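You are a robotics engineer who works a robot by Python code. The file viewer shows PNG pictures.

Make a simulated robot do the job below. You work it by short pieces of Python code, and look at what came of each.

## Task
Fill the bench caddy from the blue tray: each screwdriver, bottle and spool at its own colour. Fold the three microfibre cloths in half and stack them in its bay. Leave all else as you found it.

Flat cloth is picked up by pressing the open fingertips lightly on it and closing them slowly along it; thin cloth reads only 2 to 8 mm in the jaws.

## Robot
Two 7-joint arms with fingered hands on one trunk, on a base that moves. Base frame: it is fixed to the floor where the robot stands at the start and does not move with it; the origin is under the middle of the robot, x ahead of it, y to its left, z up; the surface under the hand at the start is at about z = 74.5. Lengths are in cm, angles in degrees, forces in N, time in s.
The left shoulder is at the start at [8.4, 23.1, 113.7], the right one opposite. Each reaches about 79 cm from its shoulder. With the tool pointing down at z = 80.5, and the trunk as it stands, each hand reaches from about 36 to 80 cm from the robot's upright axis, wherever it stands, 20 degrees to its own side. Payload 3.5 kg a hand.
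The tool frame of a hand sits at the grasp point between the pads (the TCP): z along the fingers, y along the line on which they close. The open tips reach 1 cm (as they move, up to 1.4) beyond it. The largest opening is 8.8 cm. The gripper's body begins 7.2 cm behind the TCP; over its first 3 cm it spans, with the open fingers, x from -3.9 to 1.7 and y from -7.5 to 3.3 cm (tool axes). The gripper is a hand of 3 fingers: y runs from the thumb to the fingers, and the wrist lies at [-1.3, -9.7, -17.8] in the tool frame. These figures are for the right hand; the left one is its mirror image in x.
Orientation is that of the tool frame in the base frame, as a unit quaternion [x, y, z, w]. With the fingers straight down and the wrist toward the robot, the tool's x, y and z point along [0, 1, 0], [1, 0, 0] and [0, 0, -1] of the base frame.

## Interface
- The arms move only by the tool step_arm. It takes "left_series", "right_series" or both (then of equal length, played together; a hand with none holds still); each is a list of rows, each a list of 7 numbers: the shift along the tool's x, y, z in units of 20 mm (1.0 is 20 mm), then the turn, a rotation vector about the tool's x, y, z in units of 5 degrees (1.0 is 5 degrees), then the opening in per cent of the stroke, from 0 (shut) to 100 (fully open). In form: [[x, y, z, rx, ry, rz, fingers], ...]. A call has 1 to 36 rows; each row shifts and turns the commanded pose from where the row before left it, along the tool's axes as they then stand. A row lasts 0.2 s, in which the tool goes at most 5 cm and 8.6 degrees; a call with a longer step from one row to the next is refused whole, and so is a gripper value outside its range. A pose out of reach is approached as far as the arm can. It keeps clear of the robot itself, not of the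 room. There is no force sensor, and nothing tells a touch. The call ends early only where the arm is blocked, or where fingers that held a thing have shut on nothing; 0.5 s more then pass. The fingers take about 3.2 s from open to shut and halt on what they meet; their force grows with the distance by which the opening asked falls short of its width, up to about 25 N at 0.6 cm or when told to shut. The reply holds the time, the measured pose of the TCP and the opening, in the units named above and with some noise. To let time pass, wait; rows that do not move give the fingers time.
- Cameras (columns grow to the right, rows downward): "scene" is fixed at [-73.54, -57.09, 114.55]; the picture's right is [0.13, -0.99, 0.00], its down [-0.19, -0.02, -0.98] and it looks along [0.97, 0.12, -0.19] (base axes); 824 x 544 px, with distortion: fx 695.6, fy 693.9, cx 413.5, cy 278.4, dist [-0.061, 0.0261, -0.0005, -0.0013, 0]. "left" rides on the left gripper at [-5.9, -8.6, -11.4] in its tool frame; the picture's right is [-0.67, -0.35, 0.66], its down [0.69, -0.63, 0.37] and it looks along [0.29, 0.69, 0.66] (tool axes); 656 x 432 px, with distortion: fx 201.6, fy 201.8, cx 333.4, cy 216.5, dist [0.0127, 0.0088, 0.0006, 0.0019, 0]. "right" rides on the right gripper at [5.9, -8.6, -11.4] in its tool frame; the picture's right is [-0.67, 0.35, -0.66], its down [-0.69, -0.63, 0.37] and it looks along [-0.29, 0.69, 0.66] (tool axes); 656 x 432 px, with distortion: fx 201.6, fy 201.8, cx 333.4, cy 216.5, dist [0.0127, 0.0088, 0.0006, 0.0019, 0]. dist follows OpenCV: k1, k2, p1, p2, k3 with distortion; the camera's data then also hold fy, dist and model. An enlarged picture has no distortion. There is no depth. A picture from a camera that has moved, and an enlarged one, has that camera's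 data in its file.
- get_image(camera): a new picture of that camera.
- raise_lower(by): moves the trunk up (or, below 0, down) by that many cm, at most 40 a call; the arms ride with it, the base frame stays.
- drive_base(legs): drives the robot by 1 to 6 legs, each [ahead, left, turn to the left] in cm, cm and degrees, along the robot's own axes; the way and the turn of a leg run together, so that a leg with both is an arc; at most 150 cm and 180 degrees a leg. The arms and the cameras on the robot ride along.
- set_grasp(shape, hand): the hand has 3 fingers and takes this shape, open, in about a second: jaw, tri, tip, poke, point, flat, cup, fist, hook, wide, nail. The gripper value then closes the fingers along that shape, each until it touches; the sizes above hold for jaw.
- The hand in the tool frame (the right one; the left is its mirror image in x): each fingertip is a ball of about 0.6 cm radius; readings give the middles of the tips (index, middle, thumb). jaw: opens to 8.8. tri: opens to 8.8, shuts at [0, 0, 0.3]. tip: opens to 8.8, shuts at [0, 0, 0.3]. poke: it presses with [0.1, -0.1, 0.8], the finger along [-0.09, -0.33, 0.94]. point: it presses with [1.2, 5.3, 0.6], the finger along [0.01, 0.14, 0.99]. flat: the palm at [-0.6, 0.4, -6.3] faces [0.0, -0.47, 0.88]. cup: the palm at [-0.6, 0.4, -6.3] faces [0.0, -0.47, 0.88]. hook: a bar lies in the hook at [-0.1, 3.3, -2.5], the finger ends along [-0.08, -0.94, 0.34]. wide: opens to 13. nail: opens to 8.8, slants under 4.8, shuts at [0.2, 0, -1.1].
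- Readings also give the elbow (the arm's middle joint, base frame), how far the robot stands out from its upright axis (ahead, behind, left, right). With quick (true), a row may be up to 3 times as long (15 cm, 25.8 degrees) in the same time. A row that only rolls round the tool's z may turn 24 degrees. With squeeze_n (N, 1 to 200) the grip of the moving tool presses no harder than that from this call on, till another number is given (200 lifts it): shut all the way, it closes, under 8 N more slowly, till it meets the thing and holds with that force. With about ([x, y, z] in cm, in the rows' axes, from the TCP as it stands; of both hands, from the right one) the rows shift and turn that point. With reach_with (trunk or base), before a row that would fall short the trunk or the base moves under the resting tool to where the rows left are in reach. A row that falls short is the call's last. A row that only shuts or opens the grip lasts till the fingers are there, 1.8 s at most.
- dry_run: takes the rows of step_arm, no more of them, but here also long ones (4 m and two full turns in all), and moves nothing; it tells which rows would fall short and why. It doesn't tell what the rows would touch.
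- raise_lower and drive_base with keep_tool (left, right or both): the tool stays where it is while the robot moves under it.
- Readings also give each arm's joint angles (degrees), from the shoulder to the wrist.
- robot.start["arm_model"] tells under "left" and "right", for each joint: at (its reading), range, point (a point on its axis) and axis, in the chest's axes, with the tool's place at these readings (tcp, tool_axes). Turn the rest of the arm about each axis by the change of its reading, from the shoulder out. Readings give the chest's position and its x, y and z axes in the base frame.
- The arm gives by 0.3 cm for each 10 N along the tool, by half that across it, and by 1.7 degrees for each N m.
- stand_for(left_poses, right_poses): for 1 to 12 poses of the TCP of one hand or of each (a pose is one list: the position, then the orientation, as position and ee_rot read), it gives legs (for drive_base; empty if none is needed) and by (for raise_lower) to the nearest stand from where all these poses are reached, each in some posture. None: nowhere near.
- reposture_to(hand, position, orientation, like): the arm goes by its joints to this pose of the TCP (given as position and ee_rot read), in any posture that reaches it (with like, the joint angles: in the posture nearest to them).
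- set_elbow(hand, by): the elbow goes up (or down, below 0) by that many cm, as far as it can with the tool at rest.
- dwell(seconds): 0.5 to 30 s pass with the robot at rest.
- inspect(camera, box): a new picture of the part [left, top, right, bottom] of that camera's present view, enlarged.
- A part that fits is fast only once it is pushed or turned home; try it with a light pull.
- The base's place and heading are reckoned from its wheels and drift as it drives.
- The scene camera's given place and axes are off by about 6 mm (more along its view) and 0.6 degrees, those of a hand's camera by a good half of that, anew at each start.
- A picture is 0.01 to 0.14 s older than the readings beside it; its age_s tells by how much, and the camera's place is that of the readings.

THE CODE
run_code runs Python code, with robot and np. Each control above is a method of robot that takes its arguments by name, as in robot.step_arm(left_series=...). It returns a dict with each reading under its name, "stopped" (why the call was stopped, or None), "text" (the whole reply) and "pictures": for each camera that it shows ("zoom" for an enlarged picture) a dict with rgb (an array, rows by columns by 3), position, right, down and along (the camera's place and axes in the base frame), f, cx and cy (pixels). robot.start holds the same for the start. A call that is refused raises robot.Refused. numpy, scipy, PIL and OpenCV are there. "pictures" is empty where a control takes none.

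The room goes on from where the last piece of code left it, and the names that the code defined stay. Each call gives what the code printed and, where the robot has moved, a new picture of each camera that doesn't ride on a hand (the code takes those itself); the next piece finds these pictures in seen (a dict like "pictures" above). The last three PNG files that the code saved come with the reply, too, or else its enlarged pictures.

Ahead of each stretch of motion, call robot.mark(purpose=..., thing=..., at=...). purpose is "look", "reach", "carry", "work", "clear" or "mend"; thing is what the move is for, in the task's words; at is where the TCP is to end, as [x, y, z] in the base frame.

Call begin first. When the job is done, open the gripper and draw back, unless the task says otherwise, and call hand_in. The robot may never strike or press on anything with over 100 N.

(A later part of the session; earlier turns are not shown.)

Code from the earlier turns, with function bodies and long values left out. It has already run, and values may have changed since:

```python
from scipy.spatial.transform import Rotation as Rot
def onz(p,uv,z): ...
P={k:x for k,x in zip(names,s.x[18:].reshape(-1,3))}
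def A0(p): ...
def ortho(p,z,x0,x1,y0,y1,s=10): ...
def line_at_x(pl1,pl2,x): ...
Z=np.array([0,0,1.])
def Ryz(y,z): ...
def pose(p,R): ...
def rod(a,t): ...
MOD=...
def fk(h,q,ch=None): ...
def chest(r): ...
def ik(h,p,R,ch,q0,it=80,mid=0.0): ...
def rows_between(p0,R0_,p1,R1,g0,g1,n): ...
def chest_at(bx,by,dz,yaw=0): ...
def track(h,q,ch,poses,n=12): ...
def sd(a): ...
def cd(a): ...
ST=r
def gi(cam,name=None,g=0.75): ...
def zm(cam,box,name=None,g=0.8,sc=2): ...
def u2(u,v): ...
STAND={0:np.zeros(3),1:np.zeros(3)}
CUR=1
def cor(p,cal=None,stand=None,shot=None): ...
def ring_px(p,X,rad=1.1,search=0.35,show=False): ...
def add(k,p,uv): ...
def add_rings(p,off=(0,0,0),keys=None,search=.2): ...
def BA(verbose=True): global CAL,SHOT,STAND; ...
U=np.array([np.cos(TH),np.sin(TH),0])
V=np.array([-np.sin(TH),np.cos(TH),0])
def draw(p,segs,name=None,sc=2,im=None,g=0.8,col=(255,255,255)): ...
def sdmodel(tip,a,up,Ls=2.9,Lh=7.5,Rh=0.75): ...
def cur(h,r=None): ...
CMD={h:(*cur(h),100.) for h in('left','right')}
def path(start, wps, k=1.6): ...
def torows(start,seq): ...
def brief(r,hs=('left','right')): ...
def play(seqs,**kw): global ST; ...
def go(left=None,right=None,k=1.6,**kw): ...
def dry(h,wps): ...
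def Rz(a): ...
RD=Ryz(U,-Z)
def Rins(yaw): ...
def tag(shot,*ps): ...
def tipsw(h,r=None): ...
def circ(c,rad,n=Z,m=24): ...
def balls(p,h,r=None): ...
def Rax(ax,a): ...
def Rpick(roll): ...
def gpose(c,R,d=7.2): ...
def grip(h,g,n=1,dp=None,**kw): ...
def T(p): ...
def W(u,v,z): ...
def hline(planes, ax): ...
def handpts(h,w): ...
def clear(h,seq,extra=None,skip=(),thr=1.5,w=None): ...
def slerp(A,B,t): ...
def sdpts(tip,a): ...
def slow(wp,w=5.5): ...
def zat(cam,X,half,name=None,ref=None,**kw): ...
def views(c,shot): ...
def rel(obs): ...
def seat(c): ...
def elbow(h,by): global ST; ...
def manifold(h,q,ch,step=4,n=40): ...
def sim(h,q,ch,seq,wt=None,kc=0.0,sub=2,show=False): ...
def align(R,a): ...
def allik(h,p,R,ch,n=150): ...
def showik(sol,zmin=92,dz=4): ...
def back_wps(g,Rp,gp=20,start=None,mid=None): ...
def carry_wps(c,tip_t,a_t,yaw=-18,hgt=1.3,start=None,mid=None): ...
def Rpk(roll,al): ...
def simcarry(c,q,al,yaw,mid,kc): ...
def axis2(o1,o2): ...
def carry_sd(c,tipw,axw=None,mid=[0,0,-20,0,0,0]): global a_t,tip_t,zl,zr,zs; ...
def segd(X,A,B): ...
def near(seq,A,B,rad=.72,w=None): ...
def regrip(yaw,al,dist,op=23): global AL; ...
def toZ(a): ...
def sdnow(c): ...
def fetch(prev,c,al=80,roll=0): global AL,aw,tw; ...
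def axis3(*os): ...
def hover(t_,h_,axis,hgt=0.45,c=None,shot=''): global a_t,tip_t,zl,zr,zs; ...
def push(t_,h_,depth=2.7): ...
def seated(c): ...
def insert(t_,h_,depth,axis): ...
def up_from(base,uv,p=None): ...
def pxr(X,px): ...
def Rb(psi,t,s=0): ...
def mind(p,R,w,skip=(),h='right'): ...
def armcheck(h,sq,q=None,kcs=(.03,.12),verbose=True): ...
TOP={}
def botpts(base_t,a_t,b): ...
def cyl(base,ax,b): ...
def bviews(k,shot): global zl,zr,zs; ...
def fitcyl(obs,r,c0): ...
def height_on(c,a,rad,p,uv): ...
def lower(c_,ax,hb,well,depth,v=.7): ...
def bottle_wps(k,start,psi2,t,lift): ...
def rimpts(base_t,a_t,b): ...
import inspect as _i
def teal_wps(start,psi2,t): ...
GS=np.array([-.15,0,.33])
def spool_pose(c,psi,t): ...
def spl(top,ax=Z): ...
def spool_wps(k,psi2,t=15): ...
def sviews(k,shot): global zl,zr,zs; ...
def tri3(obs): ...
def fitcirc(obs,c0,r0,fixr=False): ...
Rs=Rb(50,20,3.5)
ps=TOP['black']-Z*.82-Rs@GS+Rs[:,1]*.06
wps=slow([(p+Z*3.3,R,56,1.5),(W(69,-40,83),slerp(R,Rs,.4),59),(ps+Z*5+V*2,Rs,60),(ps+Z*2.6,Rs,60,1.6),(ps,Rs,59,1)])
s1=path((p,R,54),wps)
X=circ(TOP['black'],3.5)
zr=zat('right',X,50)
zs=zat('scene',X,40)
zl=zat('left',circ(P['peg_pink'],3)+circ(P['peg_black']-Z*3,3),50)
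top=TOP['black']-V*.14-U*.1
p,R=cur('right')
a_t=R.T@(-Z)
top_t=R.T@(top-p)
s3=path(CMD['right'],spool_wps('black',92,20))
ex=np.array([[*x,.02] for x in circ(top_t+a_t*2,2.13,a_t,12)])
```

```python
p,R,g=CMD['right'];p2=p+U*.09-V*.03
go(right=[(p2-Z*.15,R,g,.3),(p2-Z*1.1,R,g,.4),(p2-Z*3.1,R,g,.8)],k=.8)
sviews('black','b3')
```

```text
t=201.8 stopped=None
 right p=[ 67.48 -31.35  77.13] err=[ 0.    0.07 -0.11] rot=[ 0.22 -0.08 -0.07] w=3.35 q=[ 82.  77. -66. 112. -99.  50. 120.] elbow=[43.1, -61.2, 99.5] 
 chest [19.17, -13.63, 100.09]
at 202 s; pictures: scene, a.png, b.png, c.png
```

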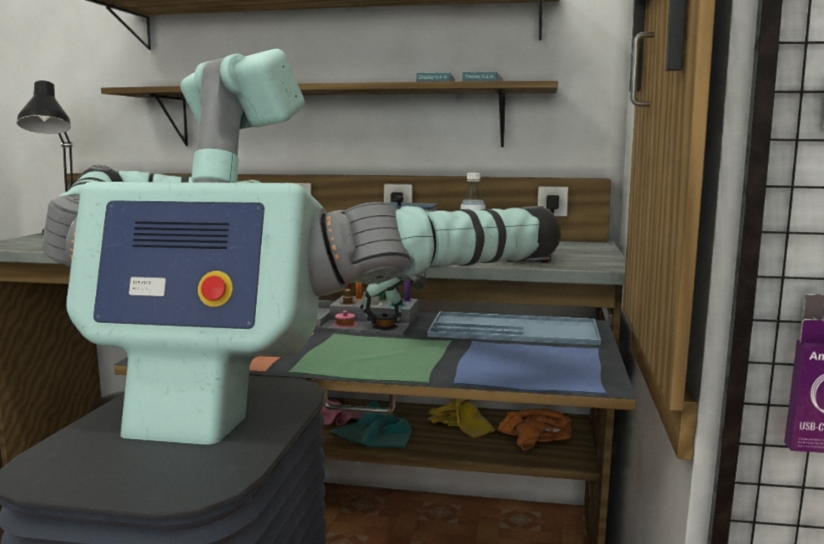

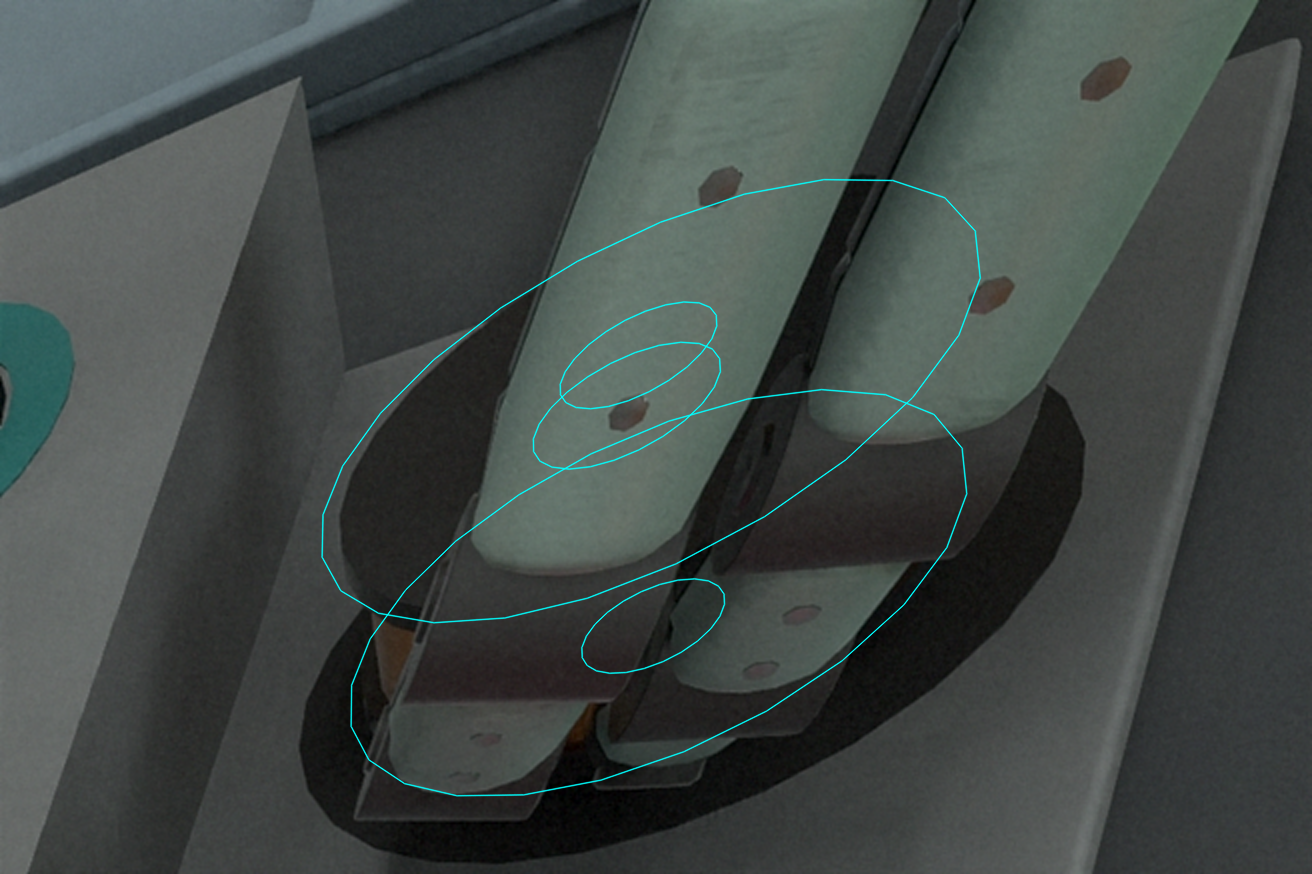

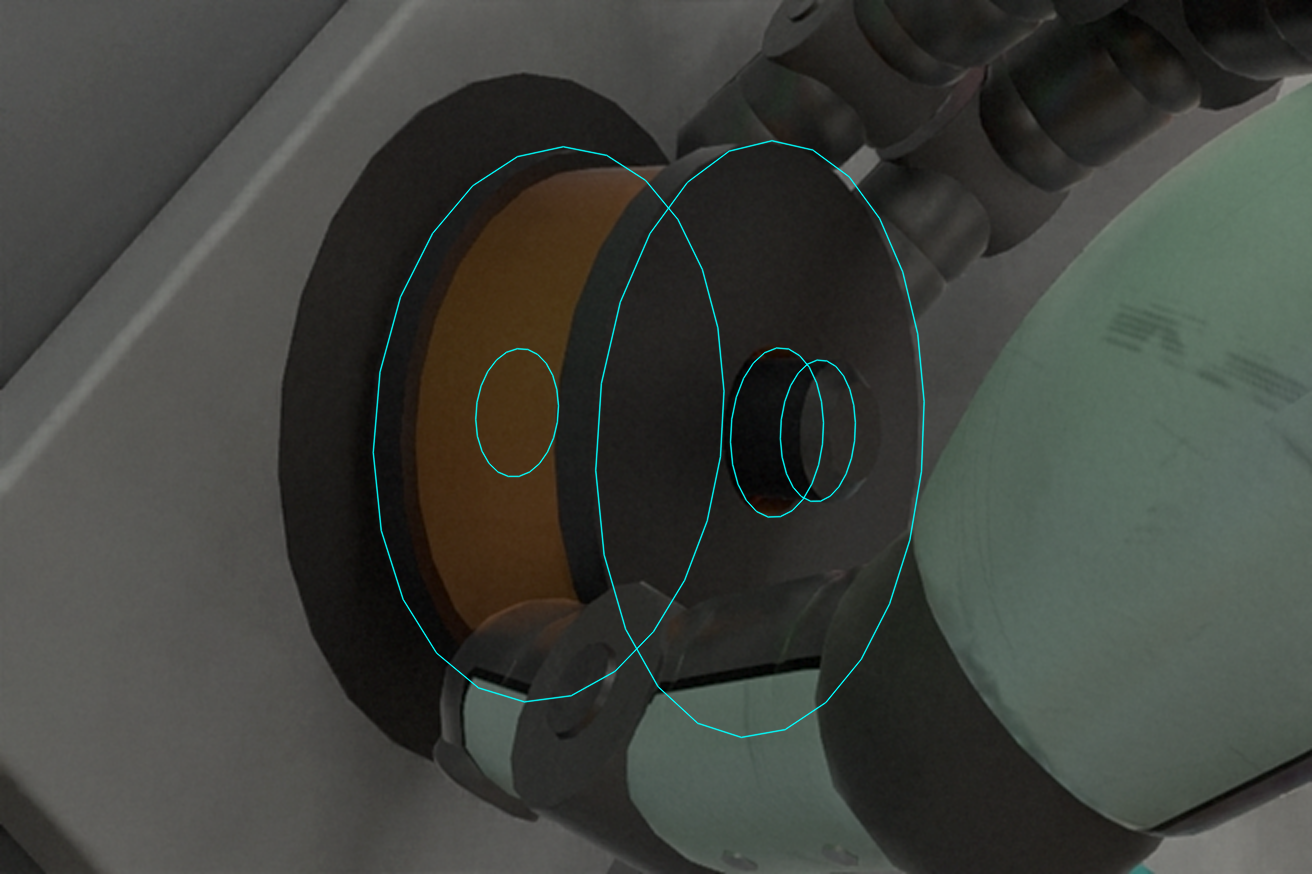

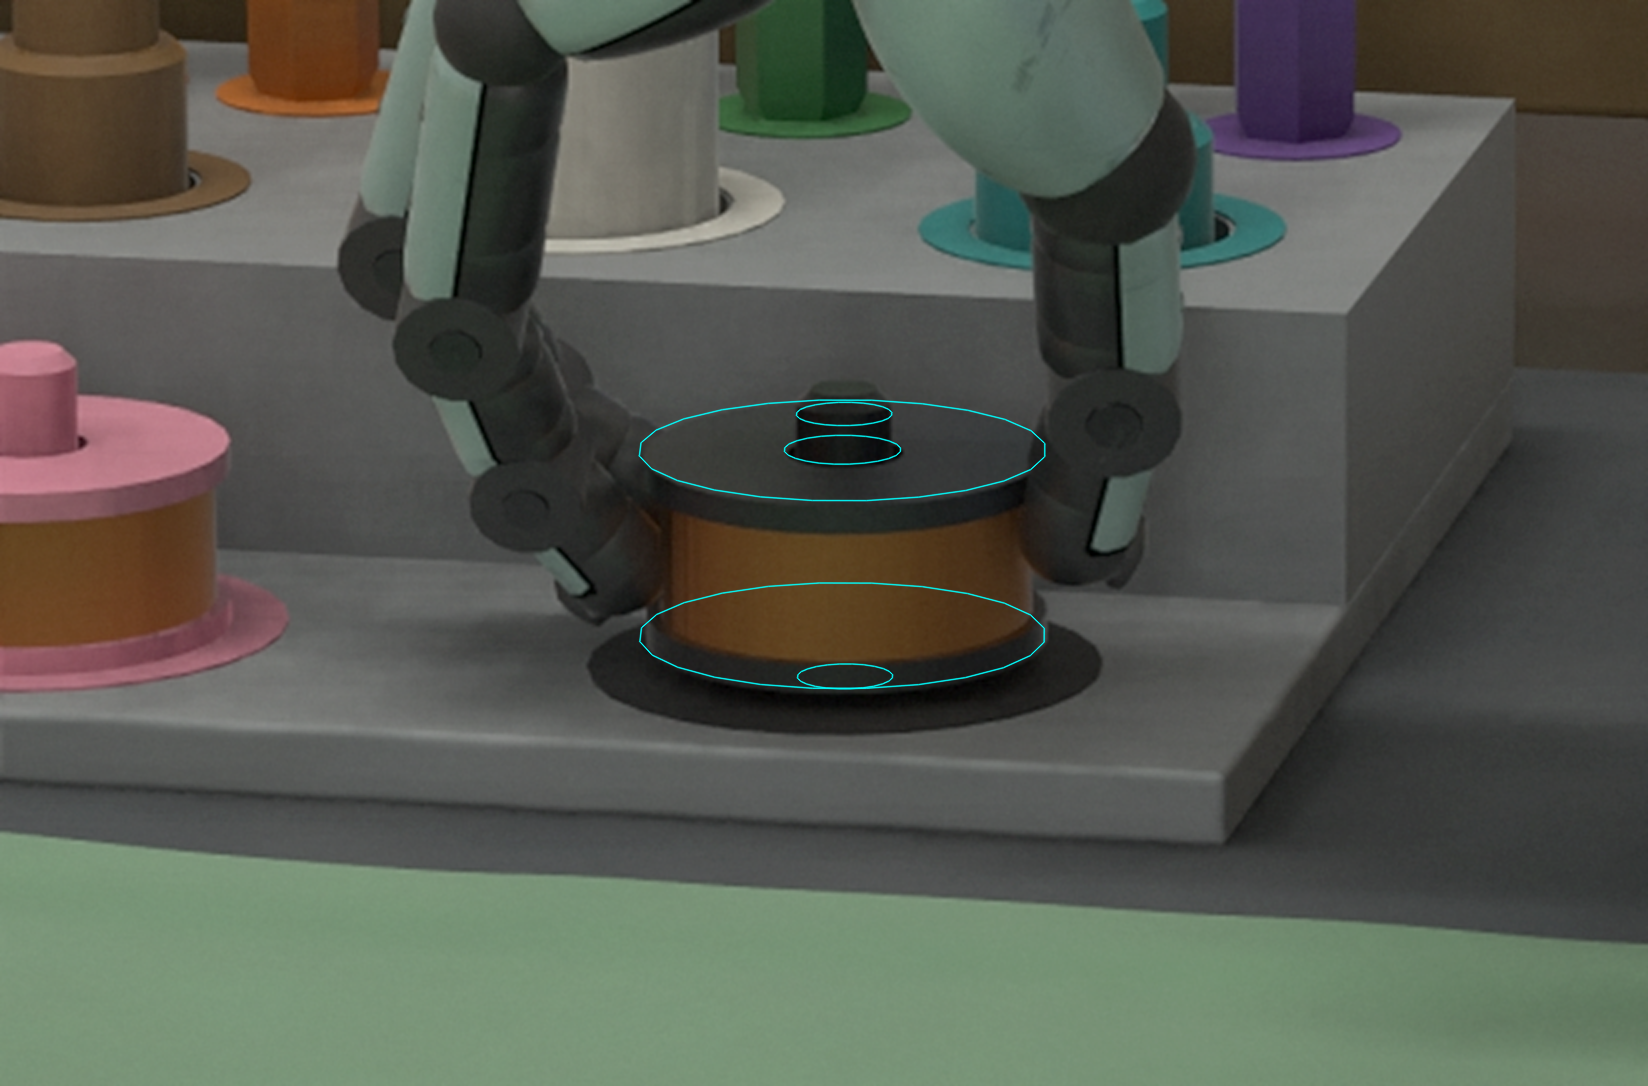

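```python
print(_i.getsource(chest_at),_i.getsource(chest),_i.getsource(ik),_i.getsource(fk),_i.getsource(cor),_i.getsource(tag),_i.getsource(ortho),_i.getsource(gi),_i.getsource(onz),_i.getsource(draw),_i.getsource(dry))
print(STAND,CUR)
print({k:T(v).round(2) for k,v in P.items() if k[:2] in('o_','g_','b_')})
pl=gi('left','a.png');pr=gi('right','b.png')
print(robot.start['text'][:2500])
```

```text
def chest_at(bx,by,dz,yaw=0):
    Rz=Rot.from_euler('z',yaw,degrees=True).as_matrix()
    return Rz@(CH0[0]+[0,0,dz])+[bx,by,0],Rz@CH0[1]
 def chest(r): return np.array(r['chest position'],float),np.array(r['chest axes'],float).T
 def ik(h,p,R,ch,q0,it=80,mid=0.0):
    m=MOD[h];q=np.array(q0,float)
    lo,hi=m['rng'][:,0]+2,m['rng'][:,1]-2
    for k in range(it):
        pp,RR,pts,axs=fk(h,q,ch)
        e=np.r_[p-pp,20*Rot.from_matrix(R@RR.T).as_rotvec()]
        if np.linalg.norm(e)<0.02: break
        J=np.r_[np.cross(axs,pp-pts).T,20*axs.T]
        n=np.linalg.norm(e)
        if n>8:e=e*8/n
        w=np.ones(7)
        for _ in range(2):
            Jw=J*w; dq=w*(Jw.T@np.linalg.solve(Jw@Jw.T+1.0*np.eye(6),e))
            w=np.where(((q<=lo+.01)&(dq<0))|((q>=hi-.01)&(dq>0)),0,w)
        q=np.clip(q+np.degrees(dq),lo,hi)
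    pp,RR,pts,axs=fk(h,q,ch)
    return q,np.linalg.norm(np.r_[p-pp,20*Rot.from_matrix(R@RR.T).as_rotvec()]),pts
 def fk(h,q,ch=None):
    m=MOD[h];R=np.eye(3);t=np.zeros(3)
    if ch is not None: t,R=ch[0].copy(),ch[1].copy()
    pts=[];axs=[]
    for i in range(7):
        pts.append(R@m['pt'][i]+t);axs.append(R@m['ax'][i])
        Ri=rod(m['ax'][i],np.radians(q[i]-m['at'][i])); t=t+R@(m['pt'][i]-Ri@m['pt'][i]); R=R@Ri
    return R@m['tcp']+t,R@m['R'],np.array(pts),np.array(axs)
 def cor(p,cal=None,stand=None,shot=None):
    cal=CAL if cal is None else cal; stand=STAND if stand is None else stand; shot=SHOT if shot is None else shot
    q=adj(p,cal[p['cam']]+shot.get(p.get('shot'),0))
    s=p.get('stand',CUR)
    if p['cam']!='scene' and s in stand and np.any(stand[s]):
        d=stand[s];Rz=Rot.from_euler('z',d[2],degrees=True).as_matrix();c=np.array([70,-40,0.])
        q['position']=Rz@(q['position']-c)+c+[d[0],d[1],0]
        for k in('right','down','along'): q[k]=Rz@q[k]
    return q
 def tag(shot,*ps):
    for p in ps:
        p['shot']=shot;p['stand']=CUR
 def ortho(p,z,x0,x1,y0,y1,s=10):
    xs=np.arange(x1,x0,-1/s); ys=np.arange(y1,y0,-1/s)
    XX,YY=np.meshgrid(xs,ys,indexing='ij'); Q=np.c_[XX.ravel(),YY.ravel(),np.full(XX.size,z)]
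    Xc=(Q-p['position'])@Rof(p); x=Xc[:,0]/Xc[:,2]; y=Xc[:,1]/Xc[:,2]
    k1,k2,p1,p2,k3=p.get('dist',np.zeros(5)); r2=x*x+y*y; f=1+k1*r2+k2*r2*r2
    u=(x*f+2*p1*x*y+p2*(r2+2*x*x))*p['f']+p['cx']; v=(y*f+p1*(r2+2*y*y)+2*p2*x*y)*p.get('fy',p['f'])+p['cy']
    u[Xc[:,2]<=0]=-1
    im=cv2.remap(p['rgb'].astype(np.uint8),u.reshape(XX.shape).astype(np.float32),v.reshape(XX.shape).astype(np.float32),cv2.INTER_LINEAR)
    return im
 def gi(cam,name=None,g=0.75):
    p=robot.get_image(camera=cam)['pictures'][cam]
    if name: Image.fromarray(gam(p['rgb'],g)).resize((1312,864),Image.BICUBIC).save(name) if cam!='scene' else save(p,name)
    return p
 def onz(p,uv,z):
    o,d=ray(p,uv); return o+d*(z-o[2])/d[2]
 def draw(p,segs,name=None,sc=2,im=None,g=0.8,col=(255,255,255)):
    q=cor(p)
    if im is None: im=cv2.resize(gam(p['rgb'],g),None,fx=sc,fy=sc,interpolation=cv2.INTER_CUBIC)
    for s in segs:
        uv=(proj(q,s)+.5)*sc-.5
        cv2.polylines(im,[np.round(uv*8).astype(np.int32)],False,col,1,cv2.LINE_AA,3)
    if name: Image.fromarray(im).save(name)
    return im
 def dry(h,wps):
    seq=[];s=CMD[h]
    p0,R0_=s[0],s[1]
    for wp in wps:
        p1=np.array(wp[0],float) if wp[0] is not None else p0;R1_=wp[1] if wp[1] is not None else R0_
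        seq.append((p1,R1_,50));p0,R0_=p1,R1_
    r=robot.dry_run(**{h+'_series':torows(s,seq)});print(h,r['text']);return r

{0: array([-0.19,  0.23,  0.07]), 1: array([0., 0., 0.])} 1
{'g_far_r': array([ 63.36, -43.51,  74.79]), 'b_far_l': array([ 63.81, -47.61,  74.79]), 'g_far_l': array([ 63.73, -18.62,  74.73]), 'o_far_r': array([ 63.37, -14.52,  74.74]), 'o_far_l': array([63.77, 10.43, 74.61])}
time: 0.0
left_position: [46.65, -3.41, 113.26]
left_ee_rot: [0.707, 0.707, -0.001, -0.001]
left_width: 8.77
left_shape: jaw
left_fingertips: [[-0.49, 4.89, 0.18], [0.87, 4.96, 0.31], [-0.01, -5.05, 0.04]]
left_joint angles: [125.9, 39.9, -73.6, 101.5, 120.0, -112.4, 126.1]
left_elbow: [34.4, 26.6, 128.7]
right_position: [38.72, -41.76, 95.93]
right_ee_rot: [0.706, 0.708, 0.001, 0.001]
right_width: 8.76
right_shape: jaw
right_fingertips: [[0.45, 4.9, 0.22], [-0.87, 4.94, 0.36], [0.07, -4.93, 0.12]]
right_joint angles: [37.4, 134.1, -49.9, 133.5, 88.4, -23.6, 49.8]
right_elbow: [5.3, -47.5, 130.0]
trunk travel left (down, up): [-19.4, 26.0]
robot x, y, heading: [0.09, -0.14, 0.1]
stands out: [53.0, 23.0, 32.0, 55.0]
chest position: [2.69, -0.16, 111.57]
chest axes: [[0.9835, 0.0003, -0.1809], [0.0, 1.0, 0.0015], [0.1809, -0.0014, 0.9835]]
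at 202 s; pictures: a.png, b.png
```

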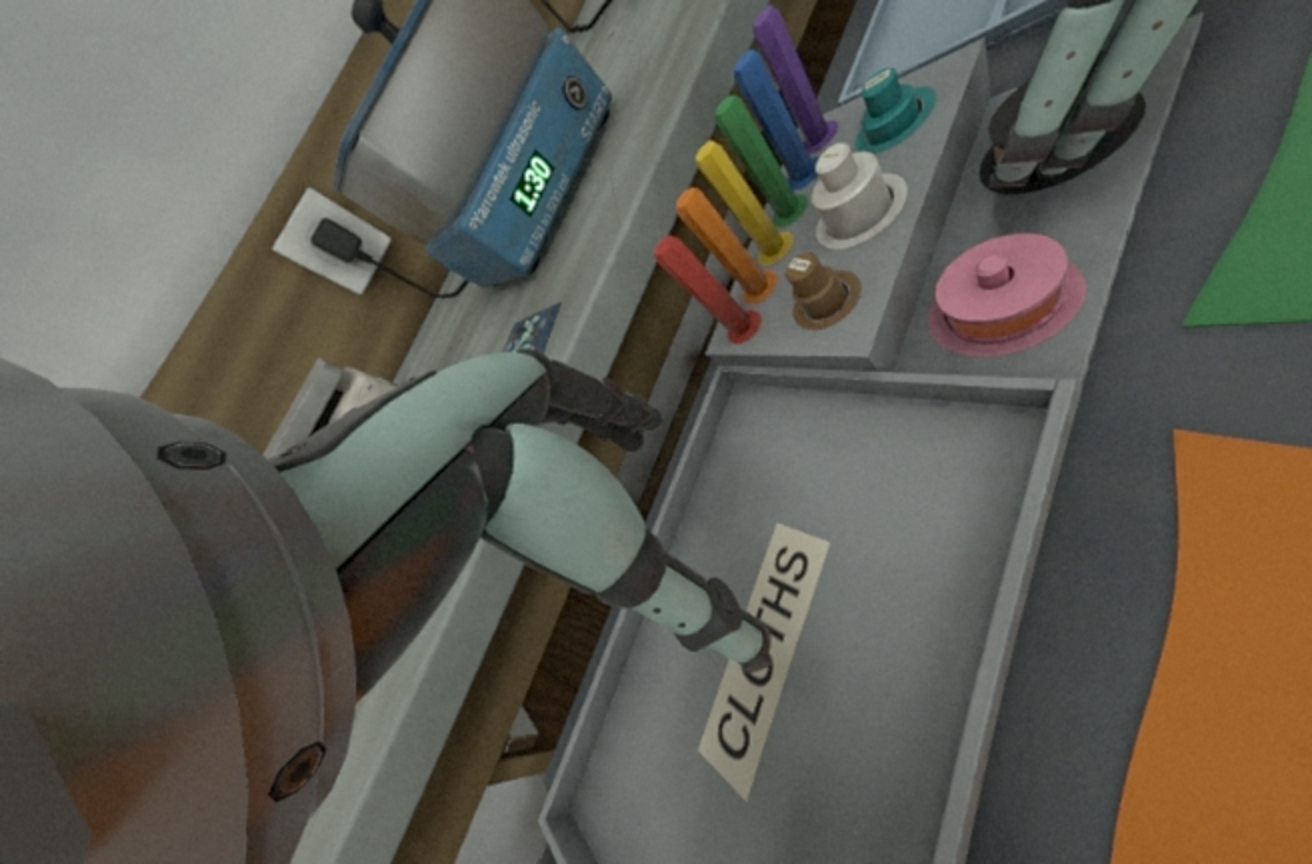

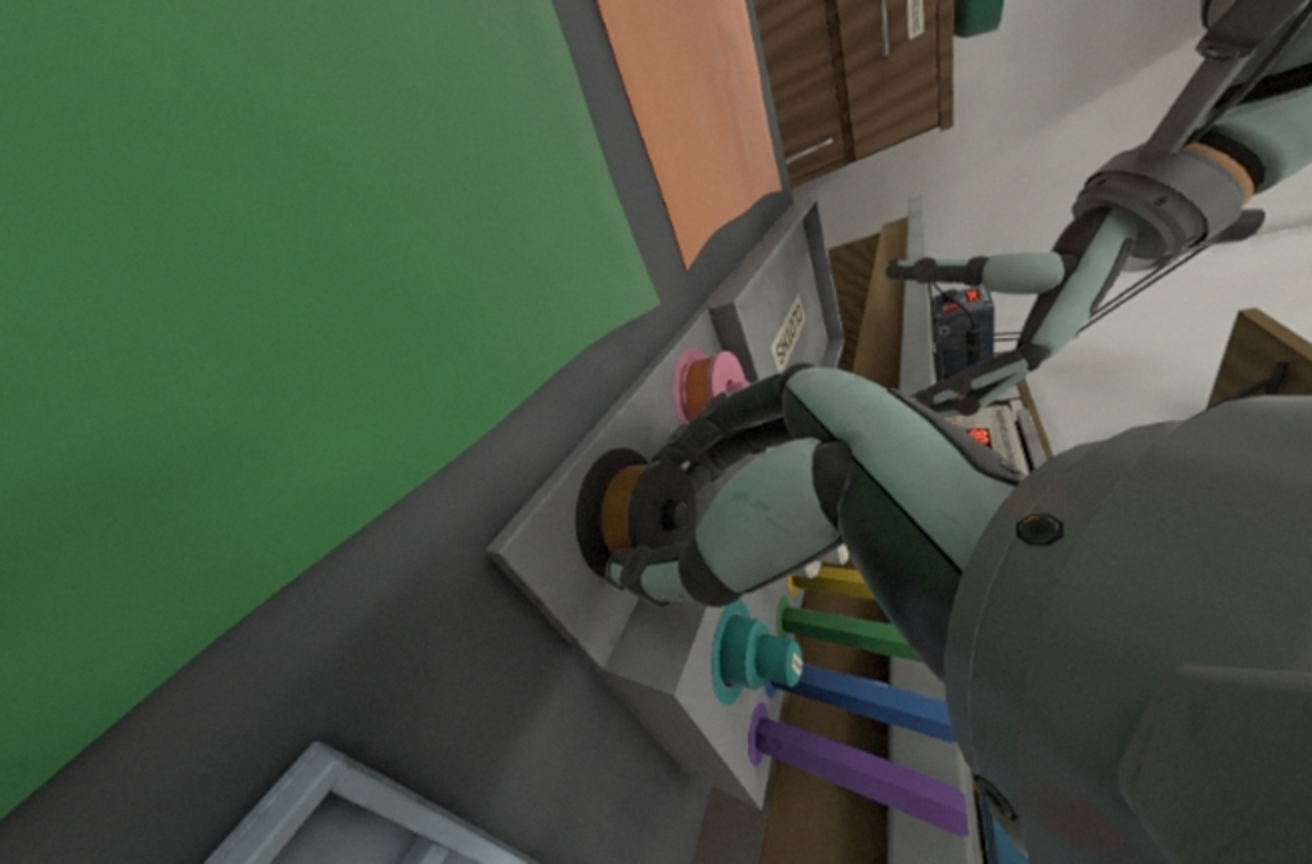

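```python
def chest2(bx,by,yaw,dz):
    Rz_=Rz(yaw);return Rz_@np.array([2.65-.465*dz,0,111.57+1.14*dz])+[bx,by,0],Rz_@Rot.from_euler('y',10.4-.94*dz,degrees=True).as_matrix()
print(chest2(11.8,-13.5,-.4,-10),chest(ST))
CV={'o':-2.0,'g':-31.0,'b':-60.1}
QN={'right':np.array([70,70,-50,100,-100,80,170.]),'left':np.array([109,55,-82,98,93,-62,55.])}
print(MOD['left']['rng'])
ch=chest2(6,-4,-2.7,0)
for h,s in(('right',-1),('left',1)):
    for nm,pp in(('pick',W(51,-2+s*10.5,75.6)),('place',W(79,-.6+s*10.5,77))):
        print(h,nm,np.linalg.norm(pp+RD@[-1.3*-s,-9.7,-17.8]-fk(h,QN[h],ch)[2][1]).round(1));showik(allik(h,pp,RD,ch,n=120),zmin=88,dz=8)
```

```text
(array([ 19.1 , -13.55, 100.17]), array([[ 0.94,  0.01,  0.34],
       [-0.01,  1.  , -0.  ],
       [-0.34,  0.  ,  0.94]])) (array([ 19.17, -13.63, 100.09]), array([[ 0.94,  0.  ,  0.34],
       [-0.  ,  1.  , -0.  ],
       [-0.34,  0.  ,  0.94]]))
[[ -66.  170.]
 [ -23.  147.]
 [-147.  147.]
 [   2.  144.]
 [-164.  164.]
 [-164.  164.]
 [-172.  172.]]
right pick 35.2
   [  42.   36.  -55.  117.   46. -107.  105.] [ 29. -42.  90.]
   [ 73.  45. -90. 118.  53. -93. 131.] [ 38. -43. 103.]
   [ 76.  45. -93. 118.  53. -92. 132.] [ 39. -42. 104.]
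   [ 105.   35. -125.  117.   51.  -73.  155.] [ 43. -34. 115.]
   [  38.   33.  -51.  117.  154.  109. -149.] [ 28. -41.  89.]
right place 59.3
left pick 34.5
   [  34.   36.  -46.  120.   43. -106.   95.] [29. 33. 88.]
   [ 60.  50. -77. 121.  49. -95. 120.] [ 38.  36. 100.]
   [  88.   49. -109.  120.   49.  -81.  139.] [ 43.  31. 110.]
   [  97.   45. -119.  120.   48.  -76.  147.] [ 44.  29. 113.]
   [  38.   39.  -51.  120.  159.  104. -146.] [31. 34. 90.]
left place 58.1
   [ 92.  -7. 118.  32. -77. -39.  -4.] [ 43.   8. 104.]
   [ 71.  -0.  24.  32.  -0. -61.  24.] [42. 13. 98.]
   [ 71.   1.  19.  32.   3. -61.  25.] [42. 13. 98.]
   [ 85.  22. -89.  32.  83. -45.  54.] [ 45.  18. 104.]
   [  75.   18.  -46.   32. -157.   57. -163.] [ 44.  18. 101.]
   [  85.   23.  -90.   33. -119.   44. -149.] [ 45.  18. 105.]
   [ 72.  -1.  26.  32. 145.  61. 170.] [42. 12. 98.]
   [ 92.  -8. 116.  32.  85.  39. 156.] [ 43.   8. 104.]
at 202 s; pictures: none, as the robot has not moved
```

```python
def post(h,p,R,ch,zel,q0=(70,50,-85,120,50,-90,125)):
    # posture on the q6<0 branch with the elbow near height zel
    best=None
    for q3 in range(-135,-29,15):
        q=np.array(q0,float);q[2]=q3;q[0]=-q3*.85-2
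        q,e,pts=ik(h,p,R,ch,q,it=80)
        if e<.1 and q[5]<0 and (best is None or abs(pts[3][2]-zel)<best[0]): best=(abs(pts[3][2]-zel),q,pts[3])
    return best
def laywps(v0,v1,u0=51):
    return [(W(u0,v0,82),RD,0,1.5),(W(u0+4,v0*.8+v1*.2,88.5),RD,0,2),(W(64,v1,88),RD,0,2),(W(70,v1,85.5),RD,0,2),(W(79,v1,77.3),RD,0,1.5)]
def trystand(bx,by,yaw,dz,cv,verb=True,zel=104):
    ch=chest2(bx,by,yaw,dz);out=[]
    for h,s in(('right',-1),('left',1)):
        p0=W(51,cv+s*10.5,75.6);b=post(h,p0,RD,ch,zel)
        if b is None: print(h,'no pick');continue
        sq=path((p0,RD,0),laywps(cv+s*10.5,-.6+s*10.5))
        Q,E=sim(h,b[1],ch,sq,kc=.03);err=np.linalg.norm(fk(h,Q[-1],ch)[0]-sq[-1][0])
        print('  ',h[0],b[1].round(),b[2].round(),'->',Q[-1].round(),E[-1].round(),'minz %.0f |q6|min %.0f q7max %.0f q4max %.0f err %.1f'%(E[:,2].min(),np.abs(Q[:,5]).min(),Q[:,6].max(),Q[:,3].max(),err))
for st in ((8,-4,-2.7,-4),(11,-4,-2.7,0),(11,-4,-2.7,-3),(6,-4,-2.7,-8),(11.8,-8,-.4,-3),(11.8,-13.5,-.4,-4)):
    print(st);trystand(*st,CV['o'])
print('green')
for st in ((11.8,-13.5,-.4,-4),(11,-12,-2.7,-6),(11,-16,-2.7,-6),(11,-10,-10,-4)):
    print(st);trystand(*st,CV['g'])
```

```text
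(8, -4, -2.7, -4)
   r [  89.   49.  -97.  131.   61. -100.  144.] [ 44. -42. 104.] -> [ 88.  30. -75.  58.  69. -66.  77.] [ 46. -33. 101.] minz 101 |q6|min 66 q7max 144 q4max 136 err 0.0
   l [ 88.  55. -99. 133.  58. -96. 141.] [ 46.  34. 105.] -> [ 86.  38. -76.  64.  70. -62.  74.] [ 48.  26. 102.] minz 102 |q6|min 62 q7max 141 q4max 138 err 0.0
(11, -4, -2.7, 0)
   r [  80.   45. -102.  127.   53.  -99.  146.] [ 44. -42. 105.] -> [ 80.  27. -77.  56.  63. -61.  78.] [ 47. -32. 103.] minz 103 |q6|min 61 q7max 146 q4max 134 err 0.0
   l [  69.   51.  -92.  129.   49. -100.  137.] [ 45.  35. 102.] -> [ 75.  34. -71.  62.  61. -61.  74.] [ 48.  26. 102.] minz 102 |q6|min 61 q7max 136 q4max 136 err 0.0
(11, -4, -2.7, -3)
   r [  85.   47.  -99.  134.   60. -105.  150.] [ 46. -42. 104.] -> [ 84.  33. -75.  67.  65. -68.  84.] [ 48. -35. 101.] minz 101 |q6|min 68 q7max 149 q4max 139 err 0.0
   l [  84.   53. -100.  136.   56. -101.  147.] [ 48.  34. 104.] -> [ 83.  41. -77.  72.  66. -65.  81.] [ 50.  28. 102.] minz 102 |q6|min 65 q7max 146 q4max 142 err 0.0
(6, -4, -2.7, -8)
   r [  98.   53.  -93.  135.   71. -103.  144.] [ 44. -43. 102.] -> [ 95.  34. -74.  62.  74. -71.  78.] [ 47. -34.  99.] minz 99 |q6|min 71 q7max 144 q4max 138 err 0.0
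   l [ 97.  60. -95. 138.  67. -98. 140.] [ 45.  35. 103.] -> [ 93.  42. -75.  67.  75. -68.  74.] [49. 27. 99.] minz 99 |q6|min 68 q7max 140 q4max 141 err 0.0
(11.8, -8, -0.4, -3)
   r [  85.   41.  -98.  132.   66. -114.  158.] [ 49. -42. 102.] -> [ 84.  32. -74.  70.  64. -74.  90.] [ 50. -37. 101.] minz 101 |q6|min 74 q7max 159 q4max 138 err 0.0
   l [  84.   59. -102.  139.   50.  -96.  141.] [ 46.  34. 105.] -> [ 108.   39. -124.   74.   77.  -34.   90.] [ 51.  21. 113.] minz 105 |q6|min 33 q7max 170 q4max 142 err 0.0
(11.8, -13.5, -0.4, -4)
   r [  99.   29. -103.  127.   75. -110.  167.] [ 52. -39. 105.] -> [ 91.  25. -80.  65.  68. -74.  95.] [ 52. -38. 102.] minz 102 |q6|min 74 q7max 167 q4max 132 err 0.0
   l [ 119.   55. -145.  142.   33.  -75.  163.] [ 48.  23. 117.] -> [ 115.   42. -145.   72.  -15.    4.  170.] [ 51.  17. 114.] minz 101 |q6|min 0 q7max 170 q4max 142 err 1.1
green
(11.8, -13.5, -0.4, -4)
   r [ -3.  50.  -2. 142.  53. -93.  69.] [ 16. -61.  87.] -> [ 77.  18. -52.  64.  53. -87.  85.] [ 49. -37.  95.] minz 85 |q6|min 87 q7max 132 q4max 142 err 0.0
   l [ 101.   12.  -98.  109.   80. -108.  160.] [ 52.   3. 104.] -> [ 81.  52. -75.  79.  69. -60.  72.] [ 48.  25. 102.] minz 102 |q6|min 60 q7max 160 q4max 129 err 0.0
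(11, -12, -2.7, -6)
right no pick
   l [ 107.   14.  -96.  111.   85. -110.  162.] [ 53.   3. 104.] -> [ 84.  57. -75.  84.  71. -64.  76.] [ 49.  27. 101.] minz 101 |q6|min 64 q7max 162 q4max 131 err 0.0
(11, -16, -2.7, -6)
right no pick
   l [ 106.   20.  -98.  119.   83. -110.  164.] [ 53.   2. 104.] -> [ 83.  62. -75.  85.  72. -59.  71.] [ 48.  25. 102.] minz 102 |q6|min 59 q7max 164 q4max 135 err 0.0
(11, -10, -10, -4)
   r [ 44.  85. -58. 134.  46. -65.  92.] [ 21. -65. 104.] -> [ 89.  10. -68.  46.  62. -70.  76.] [ 46. -33.  99.] minz 99 |q6|min 65 q7max 118 q4max 140 err 0.0
   l [ 102.   16.  -99.  110.   83. -110.  166.] [ 54.   1. 105.] -> [ 80.  64. -79.  88.  67. -60.  83.] [ 51.  27. 104.] minz 104 |q6|min 60 q7max 166 q4max 134 err 0.0
at 202 s; pictures: none, as the robot has not moved
```

```python
def swd(h,p,R,ch):
    s=-1 if h=='right' else 1
    sh=fk(h,QN[h],ch)[2][1];w=p+R@[1.3*s,-9.7,-17.8];d=ch[1].T@(w-sh);d[1]*=s
    return np.linalg.norm(d),np.degrees(np.arctan2(d[1],d[0])),d
for st,cv in (((6,-4,-2.7,-2),'o'),((5,-14,-2.7,-5),'g'),((3,-12,-10,-6),'g'),((6,-10,-12,-2),'g'),((7,-12,-8,0),'g'),((9,-14,-5,2),'g')):
    print(st,cv);trystand(*st,CV[cv])
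print('blue pick')
for st in ((0,-35,-25,0),(0,-30,-25,0),(5,-30,-30,0),(0,-40,-15,0),(-4,-40,-15,0),(5,-22,-35,0),(8,-12,-45,0),(-3,-42,-2.7,0)):
    ch=chest2(*st);print(st)
    for h,s in(('right',-1),('left',1)):
        p0=W(51,CV['b']+s*10.5,75.6);b=post(h,p0,RD,ch,104)
        print('   ',h[0],np.round(swd(h,p0,RD,ch)[:2]),None if b is None else (b[1].round(),T(b[2]).round()))
```

```text
(6, -4, -2.7, -2) o
   r [ 86.  47. -98. 123.  57. -92. 138.] [ 41. -42. 105.] -> [ 87.  19. -75.  37.  71. -56.  63.] [ 44. -28. 102.] minz 102 |q6|min 56 q7max 138 q4max 128 err 0.0
   l [ 75.  54. -88. 125.  54. -94. 129.] [ 41.  35. 103.] -> [ 82.  29. -69.  46.  68. -57.  61.] [ 46.  22. 101.] minz 101 |q6|min 57 q7max 129 q4max 131 err 0.0
(5, -14, -2.7, -5) g
   r [ 60.  88. -72. 134.  48. -67. 103.] [ 25. -66. 105.] -> [ 98.  -2. -67.   8.  71. -56.  55.] [ 43. -27. 101.] minz 100 |q6|min 56 q7max 116 q4max 138 err 0.2
   l [104.  20. -98. 105.  77. -98. 148.] [ 47.   4. 105.] -> [ 85.  47. -73.  59.  78. -56.  56.] [ 45.  20. 101.] minz 101 |q6|min 56 q7max 148 q4max 119 err 0.0
(3, -12, -10, -6) g
   r [ 69.  79. -71. 125.  56. -67.  92.] [ 21. -65. 102.] -> [  81.   -0.  110.    4. -144.  -71.   90.] [ 38. -24. 103.] minz 101 |q6|min 25 q7max 105 q4max 128 err 38.9
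   l [106.  27. -99. 108.  80. -99. 151.] [ 48.   4. 106.] -> [ 85.  58. -76.  66.  79. -56.  61.] [ 46.  22. 102.] minz 102 |q6|min 56 q7max 151 q4max 122 err 0.0
(6, -10, -12, -2) g
   r [ 63.  75. -77. 119.  47. -59.  90.] [ 21. -63. 105.] -> [125. -21. 145.  58.  -1. -27. -90.] [ 33. -17. 120.] minz 102 |q6|min 1 q7max 104 q4max 125 err 21.4
   l [  88.   21.  -92.  102.   73. -107.  151.] [ 49.   5. 103.] -> [ 73.  55. -71.  68.  69. -56.  68.] [ 47.  24. 103.] minz 102 |q6|min 56 q7max 153 q4max 123 err 0.0
(7, -12, -8, 0) g
   r [ 45.  73. -64. 121.  43. -64.  90.] [ 21. -64. 104.] -> [ 100.    3. -116.   34.  109.  -47.   73.] [ 42. -40. 113.] minz 104 |q6|min 47 q7max 106 q4max 128 err 6.1
   l [  84.   18.  -94.   99.   68. -103.  147.] [ 47.   5. 103.] -> [ 72.  47. -71.  59.  69. -52.  60.] [ 46.  21. 104.] minz 103 |q6|min 52 q7max 148 q4max 120 err 0.0
(9, -14, -5, 2) g
   r [ 39.  72. -66. 122.  36. -65.  98.] [ 23. -66. 105.] -> [ 82. -15. -96.   4. 101. -45.  42.] [ 43. -31. 107.] minz 104 |q6|min 45 q7max 111 q4max 131 err 12.2
   l [  80.   16.  -97.   98.   63. -101.  146.] [ 47.   5. 104.] -> [ 69.  42. -72.  55.  68. -47.  56.] [ 45.  19. 105.] minz 104 |q6|min 47 q7max 147 q4max 120 err 0.0
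blue pick
(0, -35, -25, 0)
    r [46. -6.] (array([ 75.,  50., -85.,  87.,  59., -45.,  65.]), array([ 18., -84., 105.]))
    l [ 44. -30.] (array([  84.,   30.,  -94.,   96.,   70., -100.,  149.]), array([ 47., -23., 105.]))
(0, -30, -25, 0)
    r [48.  0.] (array([ 68.,  52., -73.,  82.,  67., -45.,  47.]), array([ 15., -80., 103.]))
    l [ 48. -33.] (array([ 86.,  22., -92.,  84.,  72., -98., 145.]), array([ 45., -22., 104.]))
(5, -30, -30, 0)
    r [46. -3.] (array([ 67.,  53., -74.,  89.,  63., -46.,  50.]), array([ 16., -80., 103.]))
    l [ 44. -35.] (array([  84.,   25.,  -93.,   96.,   76., -109.,  160.]), array([ 52., -24., 104.]))
(0, -40, -15, 0)
    r [41. -1.] (array([ 67.,  60., -80., 102.,  50., -55.,  83.]), array([ 22., -89., 105.]))
    l [ 44. -34.] (array([ 85.,  27., -94.,  95.,  67., -96., 142.]), array([ 44., -22., 105.]))
(-4, -40, -15, 0)
    r [45. -2.] (array([ 71.,  55., -81.,  92.,  55., -52.,  76.]), array([ 20., -87., 105.]))
    l [ 46. -30.] (array([ 86.,  27., -94.,  88.,  66., -88., 134.]), array([ 41., -22., 105.]))
(5, -22, -35, 0)
    r [52.  0.] (array([ 74.,  47., -80.,  69.,  87., -36.,  20.]), array([ 15., -72., 104.]))
    l [ 49. -35.] (array([  85.,   19.,  -91.,   80.,   78., -106.,  155.]), array([ 50., -23., 104.]))
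(8, -12, -45, 0)
    r [59. -1.] None
    l [ 53. -33.] (array([  86.,   12.,  -89.,   63.,   82., -104.,  153.]), array([ 49., -23., 104.]))
(-3, -42, -2.7, 0)
    r [39. 10.] (array([ 50.,  70., -63., 108.,  49., -60.,  85.]), array([ 22., -91., 104.]))
    l [ 49. -39.] (array([ 87.,  14., -93.,  79.,  64., -84., 124.]), array([ 36., -22., 104.]))
at 202 s; pictures: none, as the robot has not moved
```

```python
def family(h,p,R,ch,q0=(70,50,-85,120,50,-90,125)):
    q,e,pts=ik(h,p,R,ch,np.array(q0,float),it=120)
    if e>.1 or q[5]>0: 
        q,e,pts=ik(h,p,R,ch,np.array([40,30,-30,100,60,-90,60.]),it=120)
        if e>.1 or q[5]>0: return []
    out=[(q,pts[3])];rg=MOD[h]['rng']
    for sg in(1,-1):
        qq=q.copy();prev=None
        for i in range(25):
            pp,RR,pts,axs=fk(h,qq,ch);J=np.r_[np.cross(axs,pp-pts).T,20*axs.T];n=np.linalg.svd(J)[2][-1]
            n=n*sg*np.sign(n[2]) if prev is None else n*np.sign(n@prev);prev=n
            q2,e,pts=ik(h,p,R,ch,qq+n*14,it=15)
            if e>.1 or np.abs(q2-qq).max()<2 or q2[5]>-5: break
            qq=q2;out.append((qq,pts[3])) if sg>0 else out.insert(0,(qq,pts[3]))
    return out
for st in ((5,-30,-15,8),(5,-34,-5,8),(8,-30,-10,12),(5,-26,-20,5),(5,-34,-5,2)):
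    ch=chest2(*st);print(st)
    for h,s in(('right',-1),('left',1)):
        p0=W(51,CV['b']+s*10.5,75.6);f=family(h,p0,RD,ch);print('  ',h,np.round(swd(h,p0,RD,ch)[:2]),'shoulder',T(fk(h,QN[h],ch)[2][1]).round())
        for q,e in f[::3]: print('      ',q.round(),T(e).round(),(ch[1].T@(e-ch[0])).round())
```

```text
(5, -30, -15, 8)
   right [49. 14.] shoulder [  6. -54. 122.]
       [  84.   44. -144.   78.  -23.  -21.  170.] [ 30. -72. 120.] [ 33. -37.   1.]
       [  79.   49. -133.   79.   -9.  -18.  146.] [ 28. -74. 119.] [ 31. -39.  -1.]
       [  72.   54. -119.   79.   12.  -17.  114.] [ 25. -76. 117.] [ 29. -42.  -2.]
       [  62.   57. -102.   79.   33.  -21.   83.] [ 22. -78. 114.] [ 27. -44.  -5.]
       [ 48.  57. -78.  79.  48. -29.  58.] [ 19. -78. 110.] [ 24. -45.  -9.]
       [ 32.  51. -50.  79.  54. -42.  37.] [ 15. -77. 104.] [ 20. -44. -15.]
       [ 21.  35. -21.  78.  52. -57.  19.] [ 13. -72.  98.] [ 17. -40. -22.]
       [ 19.  15.   6.  78.  44. -70.   1.] [ 14. -63.  94.] [ 17. -31. -26.]
       [ 25.  -4.  34.  78.  32. -78. -19.] [ 18. -55.  94.] [ 19. -22. -26.]
       [ 39. -16.  63.  79.  19. -79. -39.] [ 23. -50.  97.] [ 23. -16. -23.]
       [ 57. -19.  93.  79.   7. -76. -58.] [ 28. -48. 102.] [ 27. -13. -17.]
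       [ 74. -14. 122.  79.  -6. -69. -78.] [ 32. -49. 108.] [ 31. -13. -11.]
   left [ 56. -44.] shoulder [ 16.  -8. 123.]
       [  93.  -19. -145.   48.   99.  -50.  134.] [ 35. -30. 115.] [29.  5. -5.]
       [  85.  -12. -125.   48.   81.  -63.  134.] [ 37. -27. 112.] [31.  9. -7.]
       [ 71.  -6. -98.  49.  59. -78. 128.] [ 37. -24. 108.] [ 30.  12. -12.]
       [ 56.  -8. -71.  49.  35. -86. 116.] [ 34. -22. 102.] [ 28.  13. -17.]
       [ 44. -15. -46.  48.   9. -85. 100.] [ 30. -23.  99.] [ 23.  12. -20.]
(5, -34, -5, 8)
   right [45. 22.] shoulder [ 10. -57. 122.]
       [  83.   54. -145.   92.   -9.  -34.  164.] [ 34. -76. 121.] [ 30. -41.   2.]
       [  73.   63. -127.   93.    2.  -31.  138.] [ 31. -80. 119.] [ 27. -45.  -0.]
       [  59.   68. -104.   93.   17.  -31.  110.] [ 27. -82. 116.] [ 23. -48.  -4.]
       [ 41.  68. -78.  93.  30. -35.  85.] [ 23. -83. 112.] [ 19. -49.  -8.]
       [ 24.  62. -51.  93.  40. -43.  63.] [ 18. -83. 107.] [ 15. -49. -13.]
       [ 11.  47. -25.  92.  45. -54.  41.] [ 14. -79. 100.] [ 12. -45. -20.]
       [  6.  26.  -0.  92.  44. -68.  19.] [ 13. -71.  94.] [ 10. -37. -27.]
       [ 10.   3.  24.  92.  37. -78.  -3.] [ 15. -61.  91.] [ 12. -27. -29.]
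       [ 23. -14.  50.  93.  28. -83. -25.] [ 20. -52.  93.] [ 17. -18. -27.]
       [ 39. -21.  75.  93.  20. -83. -42.] [ 25. -48.  97.] [ 21. -14. -23.]
   left [ 56. -49.] shoulder [ 12. -11. 123.]
       [  92.  -21. -139.   48.   90.  -51.  131.] [ 34. -30. 114.] [28.  5. -5.]
       [  82.  -14. -117.   49.   72.  -64.  128.] [ 35. -27. 111.] [30.  8. -8.]
       [ 66. -10. -91.  49.  49. -77. 119.] [ 34. -23. 106.] [ 29.  11. -14.]
       [ 51. -13. -65.  49.  25. -82. 104.] [ 30. -23. 101.] [ 25.  12. -18.]
       [ 39. -21. -41.  48.  -1. -79.  88.] [ 26. -25.  99.] [ 21.  10. -21.]
(8, -30, -10, 12)
   right [50. 23.] shoulder [  9. -53. 127.]
       [  70.   48. -139.   75.  -25.  -25.  170.] [ 31. -73. 120.] [ 30. -40.  -5.]
       [  61.   54. -122.   76.  -12.  -20.  140.] [ 28. -75. 119.] [ 27. -43.  -7.]
       [  52.   57. -105.   76.    8.  -18.  109.] [ 25. -77. 117.] [ 24. -45.  -9.]
       [ 42.  58. -87.  76.  27. -21.  78.] [ 22. -78. 114.] [ 22. -46. -12.]
       [ 29.  55. -63.  76.  43. -28.  51.] [ 19. -77. 110.] [ 18. -46. -15.]
       [ 16.  46. -36.  75.  50. -39.  28.] [ 15. -74. 105.] [ 14. -44. -20.]
       [  9.  28.  -8.  75.  48. -53.   7.] [ 14. -68. 100.] [ 12. -38. -26.]
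       [ 11.   9.  19.  75.  40. -65. -13.] [ 16. -60.  97.] [ 12. -29. -28.]
       [ 21.  -7.  48.  75.  30. -72. -33.] [ 20. -53.  98.] [ 16. -22. -27.]
       [ 37. -15.  78.  76.  18. -73. -53.] [ 26. -49. 102.] [ 22. -17. -24.]
       [ 54. -14. 108.  76.   7. -71. -72.] [ 31. -48. 107.] [ 27. -16. -19.]
   left [ 60. -51.] shoulder [ 15.  -7. 128.]
(5, -26, -20, 5)
   right [49. 13.] shoulder [  5. -50. 118.]
       [  90.   48. -141.   78.  -32.  -12.  170.] [ 27. -71. 118.] [ 33. -37.   4.]
       [  87.   51. -133.   78.  -11.  -10.  140.] [ 25. -72. 117.] [ 32. -39.   3.]
       [  83.   54. -125.   78.   15.  -10.  109.] [ 24. -73. 116.] [ 31. -40.   2.]
       [  77.   57. -114.   78.   41.  -13.   78.] [ 22. -75. 115.] [ 30. -42.   0.]
       [ 65.  59. -94.  78.  59. -22.  52.] [ 19. -76. 111.] [ 27. -44.  -3.]
       [ 48.  57. -64.  78.  65. -36.  35.] [ 16. -75. 106.] [ 24. -45.  -9.]
       [ 33.  45. -34.  78.  63. -53.  21.] [ 13. -72.  99.] [ 22. -42. -16.]
       [ 27.  26.  -5.  77.  54. -70.   7.] [ 13. -65.  93.] [ 21. -36. -22.]
       [ 29.   6.  22.  77.  42. -82. -10.] [ 17. -57.  91.] [ 22. -27. -24.]
       [ 40.  -9.  50.  78.  26. -87. -29.] [ 22. -51.  93.] [ 25. -19. -22.]
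       [ 56. -16.  79.  78.  11. -84. -47.] [ 27. -47.  98.] [ 28. -14. -17.]
       [ 73. -15. 108.  78.  -3. -78. -66.] [ 31. -47. 103.] [ 31. -13. -11.]
   left [ 55. -43.] shoulder [ 19.  -5. 119.]
       [ 104.  -18. -145.   54.  107.  -51.  136.] [ 36. -30. 115.] [29.  5.  0.]
       [  92.   -7. -120.   54.   85.  -70.  139.] [ 40. -26. 112.] [32. 10. -3.]
       [ 77.  -3. -93.  55.  64. -87. 134.] [ 40. -22. 106.] [32. 13. -8.]
       [ 61.  -5. -67.  55.  41. -96. 122.] [ 37. -21. 100.] [ 29.  14. -15.]
       [ 48. -14. -43.  54.  14. -96. 106.] [ 32. -21.  96.] [ 25.  12. -19.]
(5, -34, -5, 2)
   right [38. 23.] shoulder [ 13. -57. 114.]
       [  99.   70. -145.  110.    1.  -35.  146.] [ 33. -80. 120.] [ 25. -45.  10.]
       [  87.   77. -127.  110.   13.  -35.  125.] [ 30. -83. 117.] [ 22. -48.   7.]
       [  67.   82. -101.  111.   26.  -38.  103.] [ 26. -85. 114.] [ 19. -50.   3.]
       [ 45.  82. -73. 111.  37. -42.  86.] [ 23. -86. 110.] [ 17. -52.  -1.]
       [ 24.  74. -44. 110.  46. -51.  69.] [ 19. -86. 104.] [ 14. -52.  -7.]
       [ 10.  57. -18. 109.  52. -64.  51.] [ 15. -83.  96.] [ 11. -48. -16.]
       [  7.  32.   3. 109.  52. -82.  31.] [ 13. -74.  88.] [ 10. -40. -25.]
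       [ 12.   7.  23. 109.  46. -96.  11.] [ 16. -62.  84.] [ 13. -28. -28.]
       [  26.  -13.   46.  110.   36. -102.  -11.] [ 22. -53.  85.] [ 18. -18. -26.]
   left [ 51. -50.] shoulder [ 15. -11. 116.]
       [ 123.  -21. -141.   71.   99.  -42.  142.] [ 35. -34. 117.] [25.  1.  7.]
       [ 109.   -9. -123.   72.   84.  -64.  143.] [ 40. -28. 114.] [31.  7.  5.]
       [  89.   -1. -100.   72.   69.  -87.  137.] [ 41. -23. 106.] [33. 12. -2.]
       [  68.   -1.  -77.   72.   51. -102.  124.] [ 38. -20.  98.] [ 31.  15. -11.]
       [  50.   -9.  -56.   72.   28. -105.  106.] [ 32. -21.  92.] [ 26.  14. -18.]
       [ 37. -21. -39.  71.   3. -98.  85.] [ 26. -25.  90.] [ 20.  10. -21.]
at 202 s; pictures: none, as the robot has not moved
```

```python
p,R,g=CMD['right']
robot.mark(purpose='clear',thing='black spool',at=list((p+Z*10).round(1)))
grip('right',57)
def resync(r):
    global ST
    ST=r
    for h in('left','right'): CMD[h]=(*cur(h),CMD[h][2])
    brief(r,['left','right'])
r=robot.raise_lower(by=10);resync(r);print(r['text'][-600:])
X=circ(P['peg_pink'],3)+circ(P['peg_black']-Z*3,3)+[W(80.4,-17,86.3),W(80.4,-31,86.3)]
zs=zat('scene',X,50,'a.png')
```

```text
t=202.9 stopped=None
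 right p=[ 67.49 -31.42  77.16] err=[ 0.01  0.   -0.08] rot=[ 0.22 -0.08 -0.07] w=5.02 q=[ 82.  77. -66. 112. -98.  50. 120.] elbow=[43.0, -61.2, 99.5] 
 chest [19.17, -13.63, 100.09]
t=204.7 stopped=None
 left p=[74.16 -8.93 94.3 ] err=[0. 0. 0.] rot=[0. 0. 0.] w=8.77 q=[ 89.  44. -67.  83.  91. -68.  44.] elbow=[48.7, 20.3, 111.4]
 right p=[ 67.6  -31.43  87.  ] err=[0. 0. 0.] rot=[0. 0. 0.] w=5.02 q=[  65.   62.  -54.   98. -105.   62.  109.] elbow=[40.4, -58.7, 106.0] 
 chest [14.46, -13.61, 111.5]
90.9, -68.4, 44.5]
left_elbow: [48.7, 20.3, 111.4]
right_position: [67.6, -31.43, 87.0]
right_ee_rot: [0.001, 0.985, -0.031, 0.173]
right_width: 5.02
right_shape: jaw
right_fingertips: [[0.51, 3.19, 0.33], [-0.89, 3.05, 0.41], [0.03, -3.23, 0.33]]
right_joint angles: [65.1, 62.5, -54.4, 97.7, -104.9, 61.9, 108.7]
right_elbow: [40.4, -58.7, 106.0]
trunk travel left (down, up): [-19.4, 26.1]
robot x, y, heading: [11.82, -13.53, -0.4]
stands out: [69.0, 24.0, 41.0, 52.0]
chest position: [14.46, -13.61, 111.5]
chest axes: [[0.983, -0.0045, -0.1837], [0.0047, 1.0, 0.0006], [0.1837, -0.0014, 0.983]]
at 205 s; pictures: scene, a.png
```

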